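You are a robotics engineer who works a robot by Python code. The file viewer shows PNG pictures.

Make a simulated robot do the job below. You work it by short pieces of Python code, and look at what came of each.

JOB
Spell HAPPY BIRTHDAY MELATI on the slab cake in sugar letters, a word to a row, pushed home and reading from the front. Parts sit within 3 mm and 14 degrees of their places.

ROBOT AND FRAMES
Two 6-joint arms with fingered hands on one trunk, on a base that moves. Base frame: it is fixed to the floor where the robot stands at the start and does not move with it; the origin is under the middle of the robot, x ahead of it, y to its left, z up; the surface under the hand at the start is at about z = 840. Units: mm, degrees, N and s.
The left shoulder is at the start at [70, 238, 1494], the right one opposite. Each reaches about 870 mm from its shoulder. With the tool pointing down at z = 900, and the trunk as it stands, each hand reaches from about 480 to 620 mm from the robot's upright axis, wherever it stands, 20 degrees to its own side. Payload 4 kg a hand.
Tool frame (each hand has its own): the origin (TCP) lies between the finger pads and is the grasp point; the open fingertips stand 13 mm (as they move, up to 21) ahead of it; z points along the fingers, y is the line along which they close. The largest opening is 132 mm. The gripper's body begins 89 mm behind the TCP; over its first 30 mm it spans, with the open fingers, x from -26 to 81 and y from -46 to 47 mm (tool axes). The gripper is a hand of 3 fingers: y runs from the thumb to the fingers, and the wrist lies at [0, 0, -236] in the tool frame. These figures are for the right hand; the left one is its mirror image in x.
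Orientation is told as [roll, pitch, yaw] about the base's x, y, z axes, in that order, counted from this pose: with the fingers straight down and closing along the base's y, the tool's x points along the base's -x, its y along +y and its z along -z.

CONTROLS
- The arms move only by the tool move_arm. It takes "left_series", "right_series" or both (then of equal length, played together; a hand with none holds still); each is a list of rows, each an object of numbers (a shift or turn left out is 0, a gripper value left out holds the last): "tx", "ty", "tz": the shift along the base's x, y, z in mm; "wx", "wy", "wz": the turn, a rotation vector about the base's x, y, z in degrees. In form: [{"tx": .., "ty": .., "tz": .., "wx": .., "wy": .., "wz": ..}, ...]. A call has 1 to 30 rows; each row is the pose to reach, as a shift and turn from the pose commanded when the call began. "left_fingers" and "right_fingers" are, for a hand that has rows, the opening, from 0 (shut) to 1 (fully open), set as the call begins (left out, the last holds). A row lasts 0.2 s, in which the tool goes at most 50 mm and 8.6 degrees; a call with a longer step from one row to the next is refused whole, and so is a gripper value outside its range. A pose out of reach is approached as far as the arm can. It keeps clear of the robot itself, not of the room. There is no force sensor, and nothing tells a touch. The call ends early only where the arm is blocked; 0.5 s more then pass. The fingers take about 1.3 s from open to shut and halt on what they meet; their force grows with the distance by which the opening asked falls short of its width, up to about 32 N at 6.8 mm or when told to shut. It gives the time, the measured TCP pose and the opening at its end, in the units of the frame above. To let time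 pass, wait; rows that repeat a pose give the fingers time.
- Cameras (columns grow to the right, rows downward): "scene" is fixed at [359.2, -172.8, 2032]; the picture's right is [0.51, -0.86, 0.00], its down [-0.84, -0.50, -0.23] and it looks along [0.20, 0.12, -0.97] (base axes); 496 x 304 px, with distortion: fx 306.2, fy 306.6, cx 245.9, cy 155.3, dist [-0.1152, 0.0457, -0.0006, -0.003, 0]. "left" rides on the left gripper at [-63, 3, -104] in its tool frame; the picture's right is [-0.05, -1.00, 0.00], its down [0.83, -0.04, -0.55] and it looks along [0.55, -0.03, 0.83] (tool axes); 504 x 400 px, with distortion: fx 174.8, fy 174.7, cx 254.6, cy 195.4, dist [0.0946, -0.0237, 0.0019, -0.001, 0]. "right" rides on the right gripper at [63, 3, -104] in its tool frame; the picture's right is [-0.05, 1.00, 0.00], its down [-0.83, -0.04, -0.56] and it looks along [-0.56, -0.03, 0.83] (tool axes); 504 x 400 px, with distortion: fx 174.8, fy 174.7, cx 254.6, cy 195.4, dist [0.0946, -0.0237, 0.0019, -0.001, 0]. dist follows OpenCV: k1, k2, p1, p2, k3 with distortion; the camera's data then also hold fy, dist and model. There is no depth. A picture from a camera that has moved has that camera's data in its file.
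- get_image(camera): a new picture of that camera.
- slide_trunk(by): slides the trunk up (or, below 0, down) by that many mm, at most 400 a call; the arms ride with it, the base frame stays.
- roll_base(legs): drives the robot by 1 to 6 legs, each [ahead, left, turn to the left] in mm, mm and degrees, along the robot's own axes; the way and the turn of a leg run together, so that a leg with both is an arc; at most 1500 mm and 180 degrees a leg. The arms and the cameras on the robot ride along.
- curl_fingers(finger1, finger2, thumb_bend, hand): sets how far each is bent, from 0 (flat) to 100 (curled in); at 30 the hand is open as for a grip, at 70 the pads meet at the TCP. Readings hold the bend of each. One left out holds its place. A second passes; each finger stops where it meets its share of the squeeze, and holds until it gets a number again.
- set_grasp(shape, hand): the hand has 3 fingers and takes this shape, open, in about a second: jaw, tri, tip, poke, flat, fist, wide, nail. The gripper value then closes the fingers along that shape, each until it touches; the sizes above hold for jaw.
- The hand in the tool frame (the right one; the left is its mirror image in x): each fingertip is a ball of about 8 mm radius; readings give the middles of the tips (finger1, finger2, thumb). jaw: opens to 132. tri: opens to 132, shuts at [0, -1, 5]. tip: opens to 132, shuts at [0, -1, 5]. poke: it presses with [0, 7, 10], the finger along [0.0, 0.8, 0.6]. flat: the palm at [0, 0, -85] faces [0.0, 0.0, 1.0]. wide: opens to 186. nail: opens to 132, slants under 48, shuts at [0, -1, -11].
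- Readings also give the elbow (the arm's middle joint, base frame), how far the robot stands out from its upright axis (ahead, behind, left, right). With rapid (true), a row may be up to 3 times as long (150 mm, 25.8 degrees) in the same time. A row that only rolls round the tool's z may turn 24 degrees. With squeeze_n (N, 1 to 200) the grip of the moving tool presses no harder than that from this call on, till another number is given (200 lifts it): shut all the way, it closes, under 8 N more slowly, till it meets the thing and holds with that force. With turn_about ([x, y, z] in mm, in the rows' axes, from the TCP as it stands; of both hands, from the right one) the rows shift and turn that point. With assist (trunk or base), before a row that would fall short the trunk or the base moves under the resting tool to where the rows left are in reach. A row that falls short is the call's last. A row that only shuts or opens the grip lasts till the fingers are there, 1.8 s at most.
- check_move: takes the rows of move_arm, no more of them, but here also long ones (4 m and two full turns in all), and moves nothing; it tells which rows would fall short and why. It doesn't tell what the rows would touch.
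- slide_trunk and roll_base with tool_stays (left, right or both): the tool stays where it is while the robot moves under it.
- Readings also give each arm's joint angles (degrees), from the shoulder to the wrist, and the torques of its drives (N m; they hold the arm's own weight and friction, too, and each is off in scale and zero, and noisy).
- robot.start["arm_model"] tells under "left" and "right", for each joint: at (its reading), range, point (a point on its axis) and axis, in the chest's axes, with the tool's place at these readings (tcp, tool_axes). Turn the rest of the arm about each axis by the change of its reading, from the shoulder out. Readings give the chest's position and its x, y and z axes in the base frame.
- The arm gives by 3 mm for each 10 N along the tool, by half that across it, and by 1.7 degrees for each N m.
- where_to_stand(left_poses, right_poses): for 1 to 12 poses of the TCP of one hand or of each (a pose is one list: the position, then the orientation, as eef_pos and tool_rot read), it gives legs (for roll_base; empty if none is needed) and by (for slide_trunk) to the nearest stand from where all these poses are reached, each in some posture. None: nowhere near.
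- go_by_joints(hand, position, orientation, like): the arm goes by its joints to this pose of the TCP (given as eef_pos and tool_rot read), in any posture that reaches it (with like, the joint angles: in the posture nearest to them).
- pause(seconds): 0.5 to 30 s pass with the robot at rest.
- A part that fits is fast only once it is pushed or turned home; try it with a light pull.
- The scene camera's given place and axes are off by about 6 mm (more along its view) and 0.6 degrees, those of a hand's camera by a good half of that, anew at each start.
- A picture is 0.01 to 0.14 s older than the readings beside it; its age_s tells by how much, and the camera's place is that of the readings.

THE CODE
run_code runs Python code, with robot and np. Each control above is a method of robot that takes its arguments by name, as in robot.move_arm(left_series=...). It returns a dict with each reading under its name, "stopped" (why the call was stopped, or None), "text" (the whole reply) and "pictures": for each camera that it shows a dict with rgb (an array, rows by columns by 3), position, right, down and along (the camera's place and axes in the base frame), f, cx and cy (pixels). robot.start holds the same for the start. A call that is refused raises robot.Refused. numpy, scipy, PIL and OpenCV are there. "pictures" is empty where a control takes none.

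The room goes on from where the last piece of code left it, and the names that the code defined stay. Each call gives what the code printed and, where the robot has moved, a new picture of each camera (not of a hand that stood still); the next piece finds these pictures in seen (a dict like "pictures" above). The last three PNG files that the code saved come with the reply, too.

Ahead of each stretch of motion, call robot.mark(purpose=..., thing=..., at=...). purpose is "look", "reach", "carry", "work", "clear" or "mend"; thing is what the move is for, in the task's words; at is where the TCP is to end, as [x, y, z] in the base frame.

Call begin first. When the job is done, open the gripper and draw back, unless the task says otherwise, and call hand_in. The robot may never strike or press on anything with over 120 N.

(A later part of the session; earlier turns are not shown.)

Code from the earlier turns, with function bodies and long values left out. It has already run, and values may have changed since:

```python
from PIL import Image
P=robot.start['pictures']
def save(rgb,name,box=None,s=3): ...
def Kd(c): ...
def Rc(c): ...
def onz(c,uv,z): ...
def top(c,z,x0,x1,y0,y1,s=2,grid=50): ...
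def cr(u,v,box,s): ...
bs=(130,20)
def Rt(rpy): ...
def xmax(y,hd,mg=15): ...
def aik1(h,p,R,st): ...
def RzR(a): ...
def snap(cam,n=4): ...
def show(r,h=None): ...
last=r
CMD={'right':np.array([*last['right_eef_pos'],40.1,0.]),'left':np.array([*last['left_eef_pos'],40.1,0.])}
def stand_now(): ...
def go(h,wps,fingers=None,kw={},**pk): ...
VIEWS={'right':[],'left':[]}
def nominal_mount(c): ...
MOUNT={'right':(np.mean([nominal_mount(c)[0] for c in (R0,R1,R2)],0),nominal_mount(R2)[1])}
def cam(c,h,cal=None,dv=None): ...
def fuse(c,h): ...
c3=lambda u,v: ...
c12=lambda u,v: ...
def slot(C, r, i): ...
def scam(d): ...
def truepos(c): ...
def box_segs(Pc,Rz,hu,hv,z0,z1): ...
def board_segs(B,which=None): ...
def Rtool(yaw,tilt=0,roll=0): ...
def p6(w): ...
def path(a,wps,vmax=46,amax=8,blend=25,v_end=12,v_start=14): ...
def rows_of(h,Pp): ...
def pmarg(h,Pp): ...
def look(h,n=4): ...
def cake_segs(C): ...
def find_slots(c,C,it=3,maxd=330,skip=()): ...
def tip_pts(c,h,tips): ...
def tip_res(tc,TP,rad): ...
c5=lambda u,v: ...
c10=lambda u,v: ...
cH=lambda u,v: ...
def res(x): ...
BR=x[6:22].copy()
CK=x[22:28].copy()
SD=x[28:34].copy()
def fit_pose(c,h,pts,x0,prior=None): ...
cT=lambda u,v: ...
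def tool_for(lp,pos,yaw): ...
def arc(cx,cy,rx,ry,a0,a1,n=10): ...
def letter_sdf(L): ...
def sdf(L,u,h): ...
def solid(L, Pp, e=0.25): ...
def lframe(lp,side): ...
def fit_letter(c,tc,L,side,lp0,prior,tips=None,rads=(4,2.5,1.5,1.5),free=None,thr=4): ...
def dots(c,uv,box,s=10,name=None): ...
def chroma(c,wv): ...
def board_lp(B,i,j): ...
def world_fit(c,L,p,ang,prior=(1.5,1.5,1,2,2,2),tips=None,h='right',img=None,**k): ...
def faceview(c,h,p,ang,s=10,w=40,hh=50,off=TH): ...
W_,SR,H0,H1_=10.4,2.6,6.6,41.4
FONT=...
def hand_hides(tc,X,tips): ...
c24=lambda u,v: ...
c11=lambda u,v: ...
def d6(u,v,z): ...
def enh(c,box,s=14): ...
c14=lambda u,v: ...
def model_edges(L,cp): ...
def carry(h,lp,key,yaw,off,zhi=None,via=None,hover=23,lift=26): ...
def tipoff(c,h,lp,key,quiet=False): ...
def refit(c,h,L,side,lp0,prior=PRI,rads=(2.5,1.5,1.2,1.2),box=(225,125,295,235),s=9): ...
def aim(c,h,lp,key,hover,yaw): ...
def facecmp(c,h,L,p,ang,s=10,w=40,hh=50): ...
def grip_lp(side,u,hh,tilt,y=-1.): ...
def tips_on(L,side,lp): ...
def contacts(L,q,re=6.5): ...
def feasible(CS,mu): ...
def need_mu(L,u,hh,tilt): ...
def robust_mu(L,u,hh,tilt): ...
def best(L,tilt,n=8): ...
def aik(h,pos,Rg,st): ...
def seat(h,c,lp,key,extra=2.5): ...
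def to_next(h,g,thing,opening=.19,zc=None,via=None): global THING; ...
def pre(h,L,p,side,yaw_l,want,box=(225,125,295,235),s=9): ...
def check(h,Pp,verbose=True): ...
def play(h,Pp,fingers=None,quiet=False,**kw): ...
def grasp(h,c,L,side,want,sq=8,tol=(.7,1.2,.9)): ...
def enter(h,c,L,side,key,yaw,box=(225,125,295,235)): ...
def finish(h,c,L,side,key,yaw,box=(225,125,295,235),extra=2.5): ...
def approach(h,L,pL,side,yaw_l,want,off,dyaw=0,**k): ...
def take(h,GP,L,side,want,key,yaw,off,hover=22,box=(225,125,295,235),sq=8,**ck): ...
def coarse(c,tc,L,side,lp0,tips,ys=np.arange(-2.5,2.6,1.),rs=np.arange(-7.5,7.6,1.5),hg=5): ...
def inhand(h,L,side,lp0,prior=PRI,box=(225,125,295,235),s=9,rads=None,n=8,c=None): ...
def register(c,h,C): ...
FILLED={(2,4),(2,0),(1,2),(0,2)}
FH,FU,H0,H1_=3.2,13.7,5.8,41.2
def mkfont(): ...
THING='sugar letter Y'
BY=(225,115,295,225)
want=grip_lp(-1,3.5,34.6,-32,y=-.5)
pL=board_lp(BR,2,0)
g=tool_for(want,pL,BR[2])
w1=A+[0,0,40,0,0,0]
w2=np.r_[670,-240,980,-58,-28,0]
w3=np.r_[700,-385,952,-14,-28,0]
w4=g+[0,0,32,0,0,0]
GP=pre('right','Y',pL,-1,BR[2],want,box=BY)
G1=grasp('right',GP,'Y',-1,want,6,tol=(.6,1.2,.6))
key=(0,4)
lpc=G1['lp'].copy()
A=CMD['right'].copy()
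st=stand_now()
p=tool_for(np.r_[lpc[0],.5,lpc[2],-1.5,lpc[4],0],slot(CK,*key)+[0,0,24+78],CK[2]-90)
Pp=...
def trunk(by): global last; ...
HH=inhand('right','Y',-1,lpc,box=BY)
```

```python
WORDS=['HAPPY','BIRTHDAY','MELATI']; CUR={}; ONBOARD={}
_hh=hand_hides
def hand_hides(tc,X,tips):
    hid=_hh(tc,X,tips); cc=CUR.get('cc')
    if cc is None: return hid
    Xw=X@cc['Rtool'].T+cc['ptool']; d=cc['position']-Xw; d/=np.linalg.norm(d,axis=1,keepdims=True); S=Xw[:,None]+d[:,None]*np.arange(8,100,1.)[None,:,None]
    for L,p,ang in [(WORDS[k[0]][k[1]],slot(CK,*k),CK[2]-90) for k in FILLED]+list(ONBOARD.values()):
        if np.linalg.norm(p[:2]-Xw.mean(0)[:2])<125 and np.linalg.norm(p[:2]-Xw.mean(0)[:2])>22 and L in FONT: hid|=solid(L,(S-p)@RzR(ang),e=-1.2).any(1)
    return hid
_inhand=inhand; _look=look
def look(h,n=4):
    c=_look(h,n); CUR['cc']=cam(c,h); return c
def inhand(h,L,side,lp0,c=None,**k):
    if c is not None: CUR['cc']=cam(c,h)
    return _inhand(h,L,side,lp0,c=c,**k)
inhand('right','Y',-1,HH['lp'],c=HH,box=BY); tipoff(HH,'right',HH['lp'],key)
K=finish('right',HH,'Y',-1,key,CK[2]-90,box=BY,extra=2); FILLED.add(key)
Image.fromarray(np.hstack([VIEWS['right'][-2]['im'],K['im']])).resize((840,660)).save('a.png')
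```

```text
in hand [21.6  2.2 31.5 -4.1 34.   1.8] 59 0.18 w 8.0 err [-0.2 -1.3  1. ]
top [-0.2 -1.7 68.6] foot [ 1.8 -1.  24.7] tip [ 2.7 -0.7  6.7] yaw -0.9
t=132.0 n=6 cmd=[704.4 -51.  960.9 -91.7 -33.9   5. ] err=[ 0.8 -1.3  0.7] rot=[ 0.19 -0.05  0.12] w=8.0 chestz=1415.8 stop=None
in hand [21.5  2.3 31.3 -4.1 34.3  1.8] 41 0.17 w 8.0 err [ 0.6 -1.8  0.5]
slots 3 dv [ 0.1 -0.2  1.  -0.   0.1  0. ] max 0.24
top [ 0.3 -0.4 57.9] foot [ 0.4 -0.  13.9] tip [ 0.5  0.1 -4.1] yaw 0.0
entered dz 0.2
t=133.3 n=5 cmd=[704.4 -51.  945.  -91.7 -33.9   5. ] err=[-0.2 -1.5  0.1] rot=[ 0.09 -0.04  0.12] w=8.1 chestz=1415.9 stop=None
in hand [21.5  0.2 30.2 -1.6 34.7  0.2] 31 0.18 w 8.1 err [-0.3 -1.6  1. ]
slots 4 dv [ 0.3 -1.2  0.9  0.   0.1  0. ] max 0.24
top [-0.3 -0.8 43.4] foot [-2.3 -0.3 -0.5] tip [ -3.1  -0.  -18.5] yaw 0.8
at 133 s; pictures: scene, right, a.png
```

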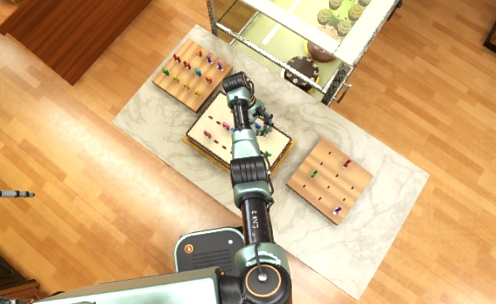

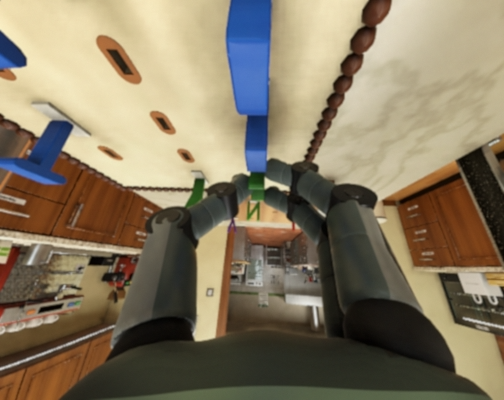

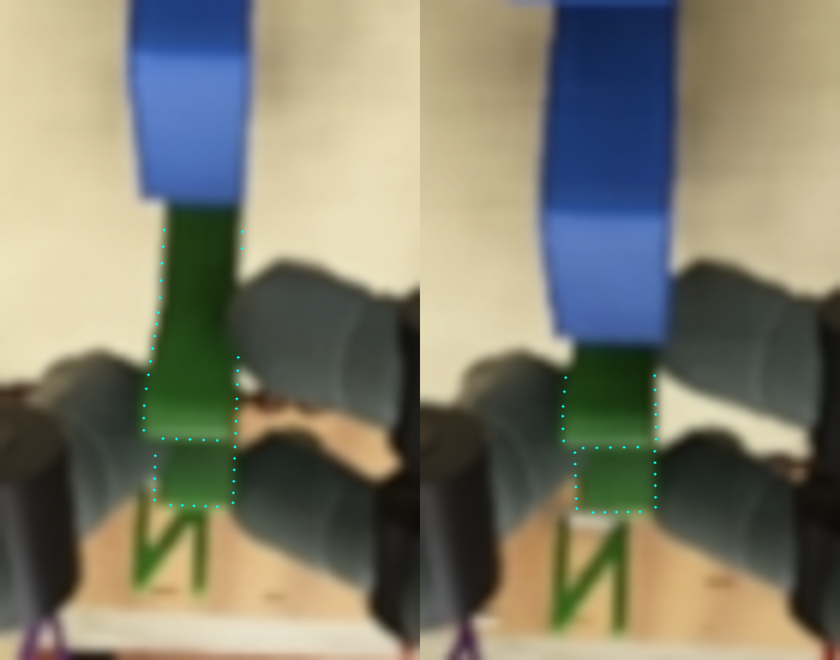

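```python
sc=scam(SD+[0,0,1.5,0,0,0])
cl=onz(sc,[cr(u,v,bs,5) for u,v in ((111,305),(331,458),(515,238),(297,93))],BR[3]); print(cl.round(0))
BL=BR.copy(); BL[:2]=cl[:,:2].mean(0); BL[2]=np.degrees(np.arctan2(*((cl[0]-cl[1]+cl[3]-cl[2])[[1,0]]))); print(BL[:4])
LL={'A1':(0,2),'A2':(1,2),'A3':(2,2),'B':(3,2),'D':(0,1),'E':(1,1),'H1':(2,1),'H2':(3,1),'I1':(0,0),'I2':(1,0),'L':(2,0)}
print({k:board_lp(BL,*v)[:2].round(0).tolist() for k,v in LL.items()})
FONT.update({'A':[[(-W_,H0),(0,H1_),(W_,H0)],[(-7,17),(7,17)]],'H':[[(-W_,H0),(-W_,H1_)],[(W_,H0),(W_,H1_)],[(-W_,23.5),(W_,23.5)]],
'E':[[(W_,H1_),(-W_,H1_),(-W_,H0),(W_,H0)],[(-W_,23.5),(6,23.5)]],'L':[[(-W_,H1_),(-W_,H0),(W_,H0)]],'I':[[(0,H0),(0,H1_)],[(-5.2,H1_),(5.2,H1_)],[(-5.2,H0),(5.2,H0)]],
'D':[[(-W_,H0),(-W_,H1_),(3,H1_),(W_,34),(W_,13),(3,H0),(-W_,H0)]],'B':[[(-W_,H0),(-W_,H1_),(4,H1_),(9,37),(9,28),(4,23.5),(-W_,23.5)],[(4,23.5),(W_,19),(W_,10.5),(4,H0),(-W_,H0)]]})
TG={'A1':(1,6),'A2':(2,3),'A3':(0,1),'B':(1,0),'D':(1,5),'E':(2,1),'H1':(1,4),'H2':(0,0),'I1':(2,5),'I2':(1,1),'L':(2,2)}
GH={'A':17,'B':24,'D':40,'E':41,'H':23.5,'I':41,'L':9.5}
def jobL(ST,k,key_,tilt):
    lp=grip_lp(1,0,GH[k[0]],tilt); N=len(ST); ms=[]
    for p in [tool_for(lp,board_lp(BL,*LL[k])+[0,0,z],BL[2]-180) for z in (0,55)]+[tool_for(lp,slot(CK,*key_)+[0,0,z],CK[2]-270) for z in (-3,66)]:
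        q,m=aik('left',np.tile(p[:3],(N,1)),np.tile(Rtool(*p[3:]),(N,1,1)),ST); ms.append(np.minimum(m,q[:,1]+9+np.maximum(q[:,0]-30,0)*.3))
    return np.min(ms,0)
STl=np.array([(round(xmax(y,hd,20)-dx),y,hd,z) for hd in range(-66,-19,3) for y in range(100,481,20) for dx in (0,20,45,75) for z in (1376,1396,1416,1436,1456,1476,1494)],float)
TIL={'A':(0,8),'B':(0,10,20),'D':(0,-8),'E':(0,5),'H':(0,10,20),'I':(0,),'L':(0,)}
MM={k:np.max([jobL(STl,k,TG[k],t) for t in TIL[k[0]]],0) for k in LL}; Am=np.array(list(MM.values()))
for i in np.argsort(-Am.min(0))[:5]: print(STl[i],dict(zip(MM,Am[:,i].round(0).tolist())))
Az=Am.reshape(11,-1,7).max(2)
print('trunk free per letter')
for i in np.argsort(-Az.min(0))[:5]: print(STl[i*7],dict(zip(MM,Az[:,i].round(0).tolist())),STl[:7,3][Am.reshape(11,-1,7)[:,i].argmax(1)])
```

```text
[[680. 473. 869.]
 [658. 238. 869.]
 [904. 212. 869.]
 [930. 451. 869.]]
[793.0761749  343.37181891  84.20704254 869.40595009]
{'A1': [719.0, 267.0], 'A2': [725.0, 322.0], 'A3': [731.0, 378.0], 'B': [736.0, 434.0], 'D': [794.0, 259.0], 'E': [800.0, 315.0], 'H1': [806.0, 371.0], 'H2': [811.0, 426.0], 'I1': [869.0, 251.0], 'I2': [875.0, 307.0], 'L': [880.0, 363.0]}
[ 126.  380.  -63. 1456.] {'A1': 7.0, 'A2': 11.0, 'A3': 3.0, 'B': 3.0, 'D': 12.0, 'E': 4.0, 'H1': 21.0, 'H2': 16.0, 'I1': 6.0, 'I2': 4.0, 'L': 4.0}
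[ 132.  400.  -66. 1476.] {'A1': 3.0, 'A2': 13.0, 'A3': 6.0, 'B': 6.0, 'D': 9.0, 'E': 8.0, 'H1': 20.0, 'H2': 19.0, 'I1': 4.0, 'I2': 7.0, 'L': 3.0}
[ 130.  380.  -66. 1476.] {'A1': 8.0, 'A2': 13.0, 'A3': 3.0, 'B': 3.0, 'D': 13.0, 'E': 9.0, 'H1': 21.0, 'H2': 15.0, 'I1': 5.0, 'I2': 8.0, 'L': 3.0}
[ 121.  360.  -60. 1456.] {'A1': 8.0, 'A2': 10.0, 'A3': 6.0, 'B': 6.0, 'D': 12.0, 'E': 4.0, 'H1': 19.0, 'H2': 21.0, 'I1': 3.0, 'I2': 4.0, 'L': 2.0}
[ 128.  400.  -63. 1456.] {'A1': 2.0, 'A2': 10.0, 'A3': 7.0, 'B': 7.0, 'D': 7.0, 'E': 5.0, 'H1': 18.0, 'H2': 21.0, 'I1': 4.0, 'I2': 4.0, 'L': 4.0}
trunk free per letter
[ 130.  380.  -66. 1376.] {'A1': 15.0, 'A2': 14.0, 'A3': 8.0, 'B': 8.0, 'D': 13.0, 'E': 12.0, 'H1': 21.0, 'H2': 19.0, 'I1': 8.0, 'I2': 8.0, 'L': 6.0} [1436. 1494. 1494. 1494. 1476. 1494. 1476. 1494. 1456. 1476. 1456.]
[ 132.  400.  -66. 1376.] {'A1': 13.0, 'A2': 13.0, 'A3': 11.0, 'B': 11.0, 'D': 12.0, 'E': 11.0, 'H1': 22.0, 'H2': 19.0, 'I1': 8.0, 'I2': 7.0, 'L': 6.0} [1416. 1476. 1494. 1494. 1456. 1494. 1456. 1476. 1436. 1476. 1456.]
[ 133.  420.  -66. 1376.] {'A1': 12.0, 'A2': 12.0, 'A3': 12.0, 'B': 15.0, 'D': 9.0, 'E': 12.0, 'H1': 19.0, 'H2': 21.0, 'I1': 9.0, 'I2': 6.0, 'L': 6.0} [1376. 1456. 1494. 1494. 1436. 1494. 1456. 1476. 1416. 1476. 1456.]
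[ 135.  440.  -66. 1376.] {'A1': 7.0, 'A2': 10.0, 'A3': 11.0, 'B': 18.0, 'D': 9.0, 'E': 12.0, 'H1': 17.0, 'H2': 21.0, 'I1': 9.0, 'I2': 5.0, 'L': 7.0} [1376. 1436. 1476. 1494. 1396. 1494. 1456. 1456. 1396. 1456. 1436.]
[ 123.  340.  -63. 1376.] {'A1': 15.0, 'A2': 14.0, 'A3': 7.0, 'B': 7.0, 'D': 15.0, 'E': 11.0, 'H1': 20.0, 'H2': 17.0, 'I1': 6.0, 'I2': 7.0, 'L': 5.0} [1456. 1494. 1494. 1494. 1494. 1494. 1476. 1494. 1456. 1456. 1456.]
at 133 s; pictures: none, as the robot has not moved
```

```python
STl=np.array([(round(xmax(y,hd,25)-dx),y,hd,z) for hd in range(-90,-55,3) for y in range(280,561,15) for dx in (0,15,30) for z in (1416,1436,1456,1476,1494)],float)
MM={k:np.max([jobL(STl,k,TG[k],t) for t in TIL[k[0]]],0) for k in LL}; Am=np.array(list(MM.values()))
for i in np.argsort(-Am.min(0))[:8]: print(STl[i],dict(zip(MM,Am[:,i].round(0).tolist())))
Lb=snap('left',4); Sb=snap('scene',4)
Image.fromarray(np.hstack([top(Lb,60,-250,520,-520,250,1.1),top(Lb,0,-250,520,-520,250,1.1)])).save('a.png'); print(last['stands out'])
```

```text
[ 122.  385.  -63. 1456.] {'A1': 5.0, 'A2': 11.0, 'A3': 5.0, 'B': 5.0, 'D': 10.0, 'E': 5.0, 'H1': 20.0, 'H2': 18.0, 'I1': 4.0, 'I2': 5.0, 'L': 3.0}
[ 132.  415.  -69. 1476.] {'A1': 3.0, 'A2': 14.0, 'A3': 3.0, 'B': 3.0, 'D': 8.0, 'E': 9.0, 'H1': 20.0, 'H2': 15.0, 'I1': 4.0, 'I2': 7.0, 'L': 3.0}
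[ 128.  415.  -66. 1456.] {'A1': 2.0, 'A2': 12.0, 'A3': 4.0, 'B': 4.0, 'D': 7.0, 'E': 5.0, 'H1': 20.0, 'H2': 16.0, 'I1': 5.0, 'I2': 5.0, 'L': 5.0}
[ 120.  370.  -63. 1456.] {'A1': 9.0, 'A2': 13.0, 'A3': 2.0, 'B': 2.0, 'D': 12.0, 'E': 5.0, 'H1': 21.0, 'H2': 15.0, 'I1': 5.0, 'I2': 5.0, 'L': 3.0}
[ 108.  400.  -63. 1436.] {'A1': 2.0, 'A2': 12.0, 'A3': 4.0, 'B': 4.0, 'D': 7.0, 'E': 3.0, 'H1': 17.0, 'H2': 19.0, 'I1': 2.0, 'I2': 3.0, 'L': 2.0}
[ 123.  400.  -63. 1456.] {'A1': 2.0, 'A2': 10.0, 'A3': 8.0, 'B': 7.0, 'D': 7.0, 'E': 5.0, 'H1': 18.0, 'H2': 22.0, 'I1': 3.0, 'I2': 5.0, 'L': 3.0}
[ 123.  400.  -63. 1436.] {'A1': 5.0, 'A2': 10.0, 'A3': 3.0, 'B': 3.0, 'D': 9.0, 'E': 2.0, 'H1': 16.0, 'H2': 16.0, 'I1': 6.0, 'I2': 2.0, 'L': 5.0}
[ 137.  415.  -72. 1494.] {'A1': 4.0, 'A2': 12.0, 'A3': 3.0, 'B': 3.0, 'D': 9.0, 'E': 13.0, 'H1': 18.0, 'H2': 14.0, 'I1': 4.0, 'I2': 6.0, 'L': 1.0}
[690.0, 260.0, 670.0, 385.0]
at 133 s; pictures: a.png
```

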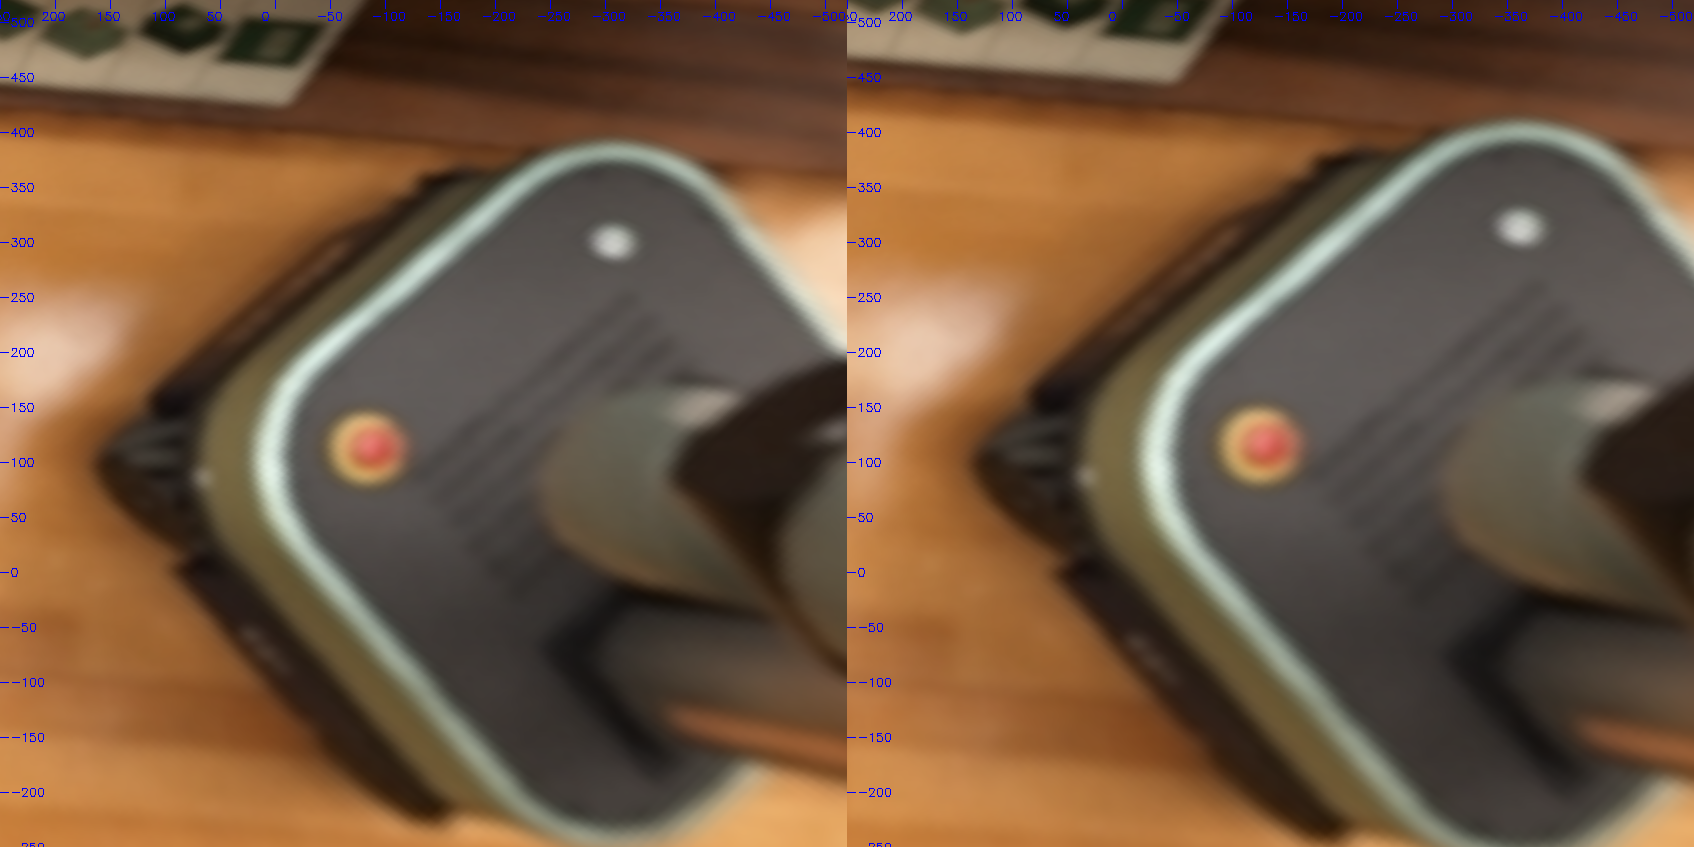

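```python
STl=np.array([(134+(y-390)*.09,y,hd,z) for hd in (-58,-60,-62,-64,-66) for y in range(350,431,10) for z in (1436,1446,1456,1466,1476)],float)
MM={k:np.max([jobL(STl,k,TG[k],t) for t in TIL[k[0]]],0) for k in LL}; Am=np.array(list(MM.values()))
for i in np.argsort(-Am.min(0))[:5]: print(STl[i],dict(zip(MM,Am[:,i].round(0).tolist())))
A=CMD['right'].copy(); e=np.r_[690,-150,1000,-75,-10,0]
robot.mark(purpose='clear',thing=THING,at=e[:3].tolist())
Pp=np.vstack([A,path(A,[A+[0,-4,42,0,6,0],e],blend=[10],v_start=12)]); print(pmarg('right',Pp)[1].round(0))
r=play('right',Pp,fingers=.19)
RZ=look('right',8); register(RZ,'right',CK); save(RZ['rgb'],'a.png',(0,0,504,260),3)
```

```text
[ 134.  390.  -64. 1466.] {'A1': 5.0, 'A2': 11.0, 'A3': 5.0, 'B': 5.0, 'D': 11.0, 'E': 6.0, 'H1': 21.0, 'H2': 17.0, 'I1': 6.0, 'I2': 6.0, 'L': 5.0}
[ 134.9  400.   -64.  1456. ] {'A1': 5.0, 'A2': 10.0, 'A3': 5.0, 'B': 4.0, 'D': 10.0, 'E': 4.0, 'H1': 19.0, 'H2': 16.0, 'I1': 6.0, 'I2': 4.0, 'L': 6.0}
[ 133.1  380.   -62.  1466. ] {'A1': 5.0, 'A2': 9.0, 'A3': 7.0, 'B': 7.0, 'D': 11.0, 'E': 6.0, 'H1': 20.0, 'H2': 20.0, 'I1': 4.0, 'I2': 5.0, 'L': 4.0}
[ 132.2  370.   -62.  1466. ] {'A1': 8.0, 'A2': 10.0, 'A3': 5.0, 'B': 5.0, 'D': 13.0, 'E': 5.0, 'H1': 21.0, 'H2': 18.0, 'I1': 4.0, 'I2': 5.0, 'L': 4.0}
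[ 131.3  360.   -62.  1466. ] {'A1': 10.0, 'A2': 11.0, 'A3': 4.0, 'B': 4.0, 'D': 12.0, 'E': 6.0, 'H1': 22.0, 'H2': 16.0, 'I1': 4.0, 'I2': 6.0, 'L': 4.0}
[-1.  2.  3. -2. -3. -3. -2. -1. -0.]
right hand would fall short: row 4, 5, 6, 7, 8, 9 (row 4: joint 5 at its end (1 is at the shoulder); short by 8.0 mm and 2.0 degrees; another posture of the arm reaches the last pose; with assist the robot looks for a place from which the rows are in reach)
right fingertips at the last pose, as now bent (base frame): [[699.0, -139.0, 992.0], [704.0, -162.0, 997.0], [679.0, -156.0, 996.0]]
[[ 704.  -51.  945.  -92.  -34.    5.   51.    2.    0.   25.  -21. -103.   41.]
 [ 704.  -52.  954.  -92.  -33.    5.   48.    3.    0.   34.  -20. -107.   39.]
 [ 704.  -54.  972.  -92.  -30.    5.   44.    4.    0.   46.  -18. -112.   36.]
 [ 703.  -65.  988.  -90.  -26.    4.   38.    6.    0.   60.  -15. -117.   32.]
 [ 699.  -89.  992.  -86.  -21.    3.   31.   10.    0.   74.  -10. -118.   27.]
 [ 696. -114.  995.  -81.  -17.    2.   24.   15.    0.   84.   -1. -118.   24.]
 [ 693. -132.  998.  -78.  -13.    1.   20.   20.    0.   91.    7. -117.   23.]
 [ 691. -144.  999.  -76.  -11.    0.   17.   24.    0.   94.   14. -116.   24.]
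 [ 690. -150. 1000.  -75.  -10.    0.   15.   26.    0.   96.   17. -115.   24.]]
Traceback (most recent call last):
  File "code72", line 8, in <module>
    r=play('right',Pp,fingers=.19)
  File "code49", line 5, in play
    if 'every row is in reach' not in rr['text']: print(rr['text']); print(np.c_[Pp,pmarg(h,Pp)[0]].round(0)); raise RuntimeError('not in reach; nothing moved')
                                                                                                               ^^^^^^^^^^^^^^^^^^^^^^^^^^^^^^^^^^^^^^^^^^^^^^^^^
RuntimeError: not in reach; nothing moved
at 133 s; pictures: scene
```

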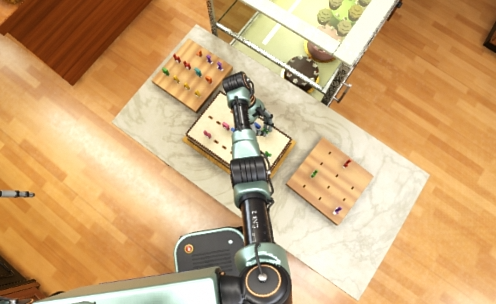

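```python
A=CMD['right'].copy(); robot.mark(purpose='clear',thing=THING,at=[704,-51,997])
r=play('right',[A,A+[0,0,2,0,0,0]],fingers=.19)
trunk(50)
RZ=look('right',8); register(RZ,'right',CK)
b0=np.array([71.3,-133.]); h0=40.1; tgt=np.array([133.,388.]); h1=-64
th=np.radians(h1-h0); d=RzR(h0)[:2,:2].T@(tgt-b0); v=RzR(-np.degrees(th)/2)[:2,:2]@d*(th/2)/np.sin(th/2); print(v)
for t in np.linspace(0,1,9):
    a=th*t; dd=RzR(np.degrees(a)/2)[:2,:2]@v*t*np.sinc(a/2/np.pi); b=b0+RzR(h0)[:2,:2]@dd; hd=h0+np.degrees(a); Rb=RzR(hd)[:2,:2]
    cs=b+np.array([[211,204],[211,-204],[-211,204],[-211,-204]])@Rb.T
    print(b.round(0),round(hd),'gap',(399+.084*cs[:,1]-cs[:,0]).min().round(0),'right',(b+Rb@[534,-347]).round(0),'left',(b+Rb@[430,585]).round(0))
save(RZ['rgb'],'a.png',(0,0,504,260),2.5)
```

```text
t=135.7 n=2 cmd=[704.4 -51.  947.  -91.7 -33.9   5. ] err=[-1.5 -2.7 -0.4] rot=[ 0.19 -0.05  0.12] w=24.6 chestz=1415.8 stop=None
t 136.9 stopped None base [68.9, -137.2, 40.2] chest [72.4, -128.5, 1467.3]
left [22.1, 593.2, 1040.2] [-0.1, 0.1, 40.1] w 131.9 q [7.0, 56.5, 0.0, 77.6, 55.9, -90.1, 79.7]
right [704.1, -51.6, 997.0] [-5.1, -34.0, -91.6] w 24.6 q [48.9, 2.4, 0.0, 30.9, -21.1, -105.5, 39.9]
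slots 3 dv [-0.2 -2.   0.8 -0.   0.1  0.1] max 0.31
[-54.73875269 601.9268424 ]
[  71. -133.] 40 gap 22.0 right [703. -54.] left [ 23. 591.]
[ 24. -74.] 27 gap 81.0 right [ 658. -140.] left [141. 642.]
[-9. -6.] 14 gap 141.0 right [ 594. -213.] left [266. 666.]
[-25.  67.] 1 gap 198.0 right [ 515. -270.] left [394. 660.]
[-25. 143.] -12 gap 200.0 right [ 426. -307.] left [517. 626.]
[ -8. 216.] -25 gap 156.0 right [ 330. -324.] left [629. 565.]
[ 26. 284.] -38 gap 108.0 right [ 233. -319.] left [725. 480.]
[ 73. 342.] -51 gap 60.0 right [ 140. -291.] left [799. 376.]
[133. 388.] -64 gap 14.0 right [  55. -244.] left [847. 258.]
at 137 s; pictures: scene, right, left, a.png
```

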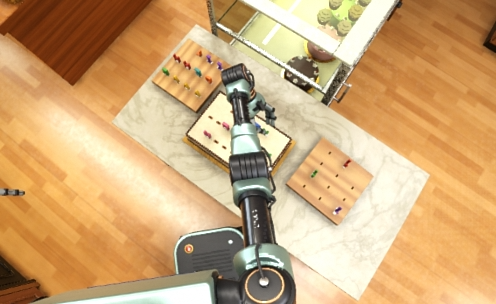

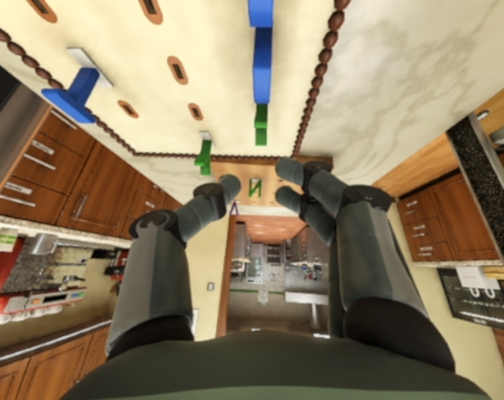

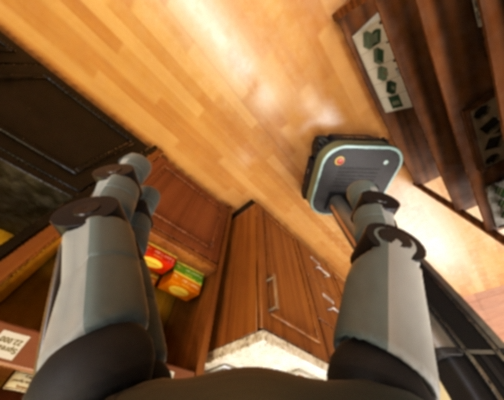

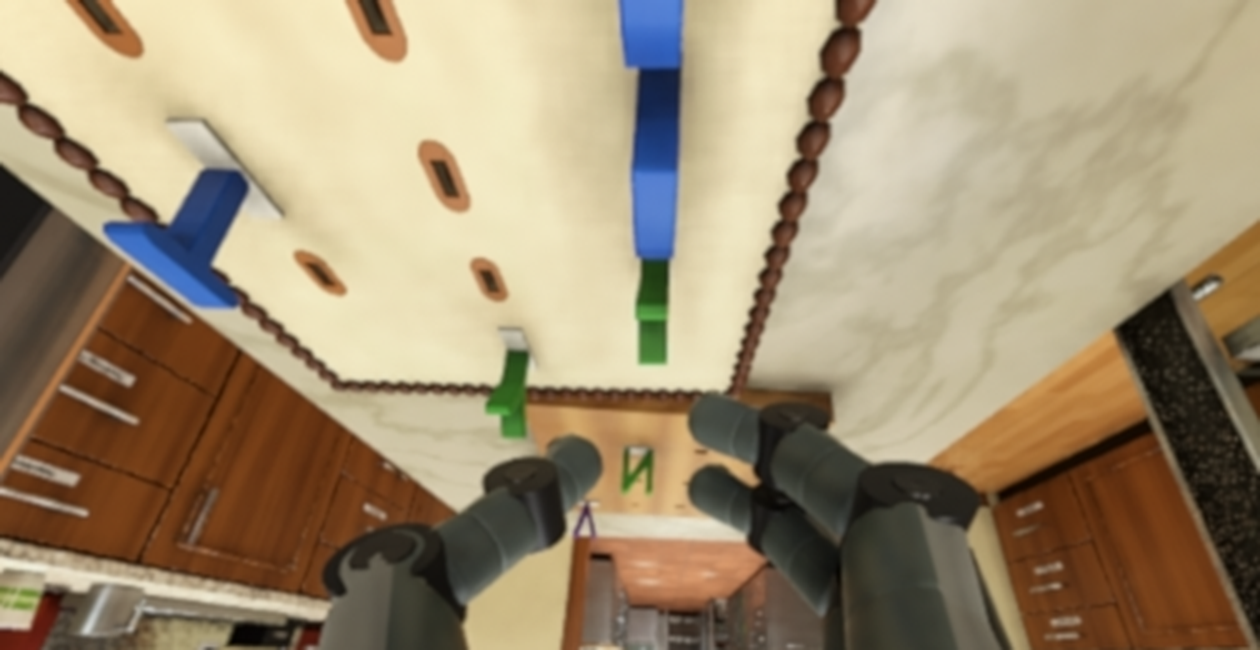

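```python
b0=np.array([71.8,-130.]); tgt=np.array([129.,386.]); h1=-64
th=np.radians(h1-h0); d=RzR(h0)[:2,:2].T@(tgt-b0); v=RzR(-np.degrees(th)/2)[:2,:2]@d*(th/2)/np.sin(th/2)
robot.mark(purpose='reach',thing='sugar letters on the left board',at=[843,256,1040])
last=robot.roll_base(legs=[[float(v[0]),float(v[1]),h1-h0]]); show(last); print(last['stands out'])
CMD['left']=np.r_[last['left_eef_pos'],last['left_tool_rot'][2],0,0]
MOUNT['left']=(np.array([-63.2,3.3,-104.1]),None)
def rawlook(h,n=6):
    c=snap(h,n); c['tcp']=np.array(last[h+'_eef_pos']); c['rpy']=np.array(last[h+'_tool_rot']); return c
L1=rawlook('left'); L0=dict(P['left']); L0.update(tcp=np.array(robot.start['left_eef_pos']),rpy=np.array(robot.start['left_tool_rot']))
print(nominal_mount(L1),nominal_mount(L0))
print('right mount mean',np.mean([Rt(c['rpy']).T@(c['position']-c['tcp_read']) for c in VIEWS['right']],0),np.mean([nominal_mount(c)[1] for c in VIEWS['right']],0).round(4),MOUNT['right'][1].round(4))
save(L1['rgb'],'a.png',None,3)
```

```text
t 141.5 stopped None base [110.4, 380.4, -61.1] chest [117.0, 376.5, 1465.7]
left [834.5, 286.6, 1041.4] [-0.1, 0.2, -61.1] w 131.9 q [6.9, 56.6, 0.0, 77.9, 56.0, -90.2, 80.0]
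right [68.7, -257.7, 996.2] [-5.0, -34.1, 167.3] w 24.6 q [48.8, 2.5, 0.0, 31.1, -21.0, -105.5, 39.8]
[690.0, 264.0, 670.0, 389.0]
(array([ -64.64139448,    3.34739126, -102.53226366]), array([[-0.05307559, -0.99858988,  0.0011115 ],
       [ 0.83075318, -0.04477255, -0.55483742],
       [ 0.5541048 , -0.02852495,  0.83195805]])) (array([ -63.13937791,    4.4       , -103.42102764]), array([[-0.05260287, -0.99861467, -0.00129407],
       [ 0.83180414, -0.04309886, -0.55339349],
       [ 0.55257108, -0.0301865 ,  0.83291895]]))
right mount mean [  63.18040381    3.35539329 -104.6728581 ] [[-0.0516  0.9987 -0.0002]
 [-0.8305 -0.0431 -0.5554]
 [-0.5547 -0.0285  0.8316]] [[-0.0527  0.9986  0.0005]
 [-0.8311 -0.0436 -0.5544]
 [-0.5536 -0.0296  0.8323]]
at 141 s; pictures: scene, right, left, a.png
```

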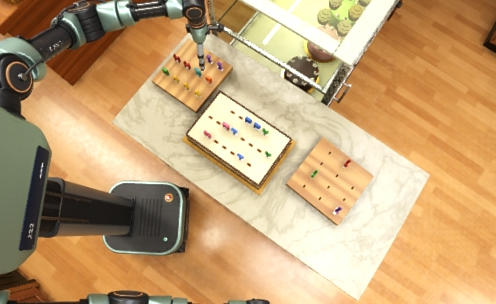

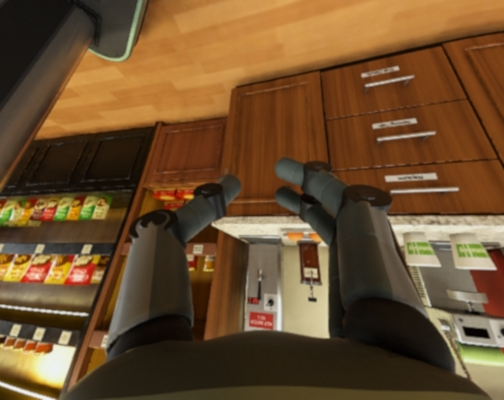

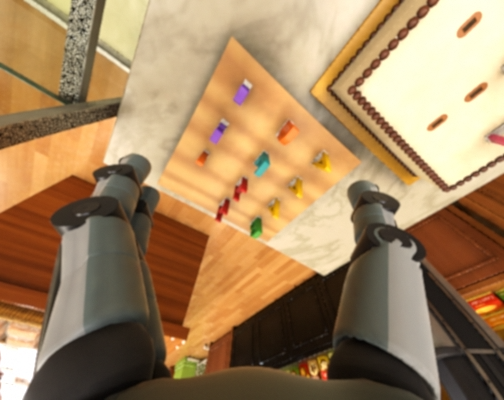

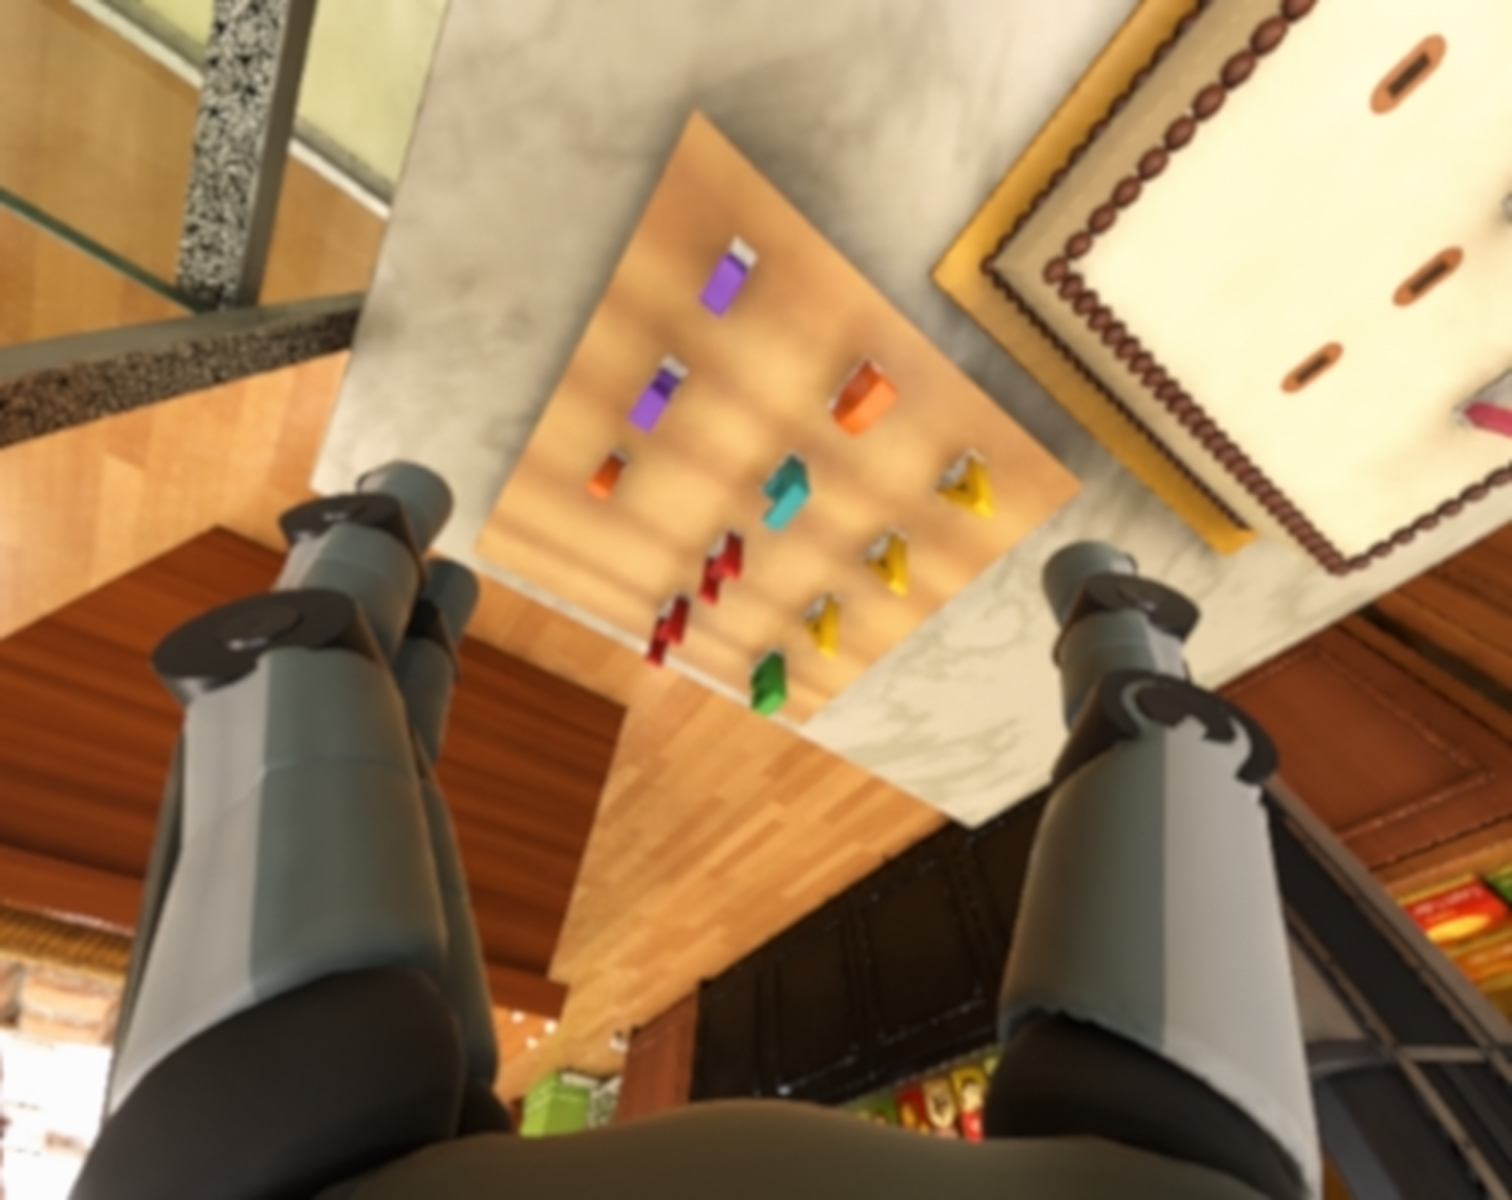

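```python
MOUNT['left']=(np.array([-63.2,3.3,-104.1]),Rc(dict(right=[-.0516,-.9987,.0002],down=[.8305,-.0431,-.5554],along=[.5547,-.0285,.8316])))
fuse(L0,'left'); fuse(L1,'left')
st=stand_now(); ST=np.array([[*st[:3],z] for z in (1425,1445,1465,1485)])
for k in LL: print(k,{t:jobL(ST,k,TG[k],t).round(0).tolist() for t in TIL[k[0]]})
pH=board_lp(BL,2,1); THING='sugar letter H'
robot.mark(purpose='reach',thing=THING,at=[806,371,897])
r=go('left',[[pH[0],pH[1],950,BL[2]-180]],fingers=.19)
L2=look('left',6); print(L2['tips'].tolist()); save(L2['rgb'],'a.png',(90,0,420,260),5); save(L1['rgb'],'b.png',(150,25,370,250),6)
```

```text
A1 {0: [1.0, -2.0, -5.0, -8.0], 8: [9.0, 6.0, 3.0, -0.0]}
A2 {0: [4.0, 7.0, 8.0, 8.0], 8: [9.0, 10.0, 10.0, 10.0]}
A3 {0: [-6.0, -2.0, 3.0, 8.0], 8: [0.0, 5.0, 10.0, 14.0]}
B {0: [-18.0, -13.0, -8.0, -2.0], 10: [-10.0, -5.0, -0.0, 5.0], 20: [0.0, 5.0, 10.0, 15.0]}
D {0: [9.0, 11.0, 8.0, 5.0], -8: [5.0, 2.0, -0.0, -3.0]}
E {0: [-5.0, -1.0, 2.0, 6.0], 5: [-1.0, 3.0, 6.0, 9.0]}
H1 {0: [4.0, 9.0, 14.0, 11.0], 10: [13.0, 16.0, 17.0, 17.0], 20: [16.0, 18.0, 17.0, 13.0]}
H2 {0: [-7.0, -1.0, 6.0, 13.0], 10: [2.0, 8.0, 14.0, 18.0], 20: [13.0, 19.0, 20.0, 15.0]}
I1 {0: [5.0, 4.0, 1.0, -3.0]}
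I2 {0: [-0.0, 3.0, 4.0, 0.0]}
L {0: [3.0, 3.0, -0.0, -4.0]}
t=144.2 n=8 cmd=[805.6 370.6 950.  -95.8   0.    0. ] err=[-3.  -0.3  1.9] rot=[ 0.23  0.28 -0.11] w=22.8 chestz=1467.0 stop=None
[[-12.1, 20.1, 4.2], [12.0, 20.2, 5.0], [0.8, -20.3, 3.8]]
at 144 s; pictures: scene, left, a.png, b.png
```

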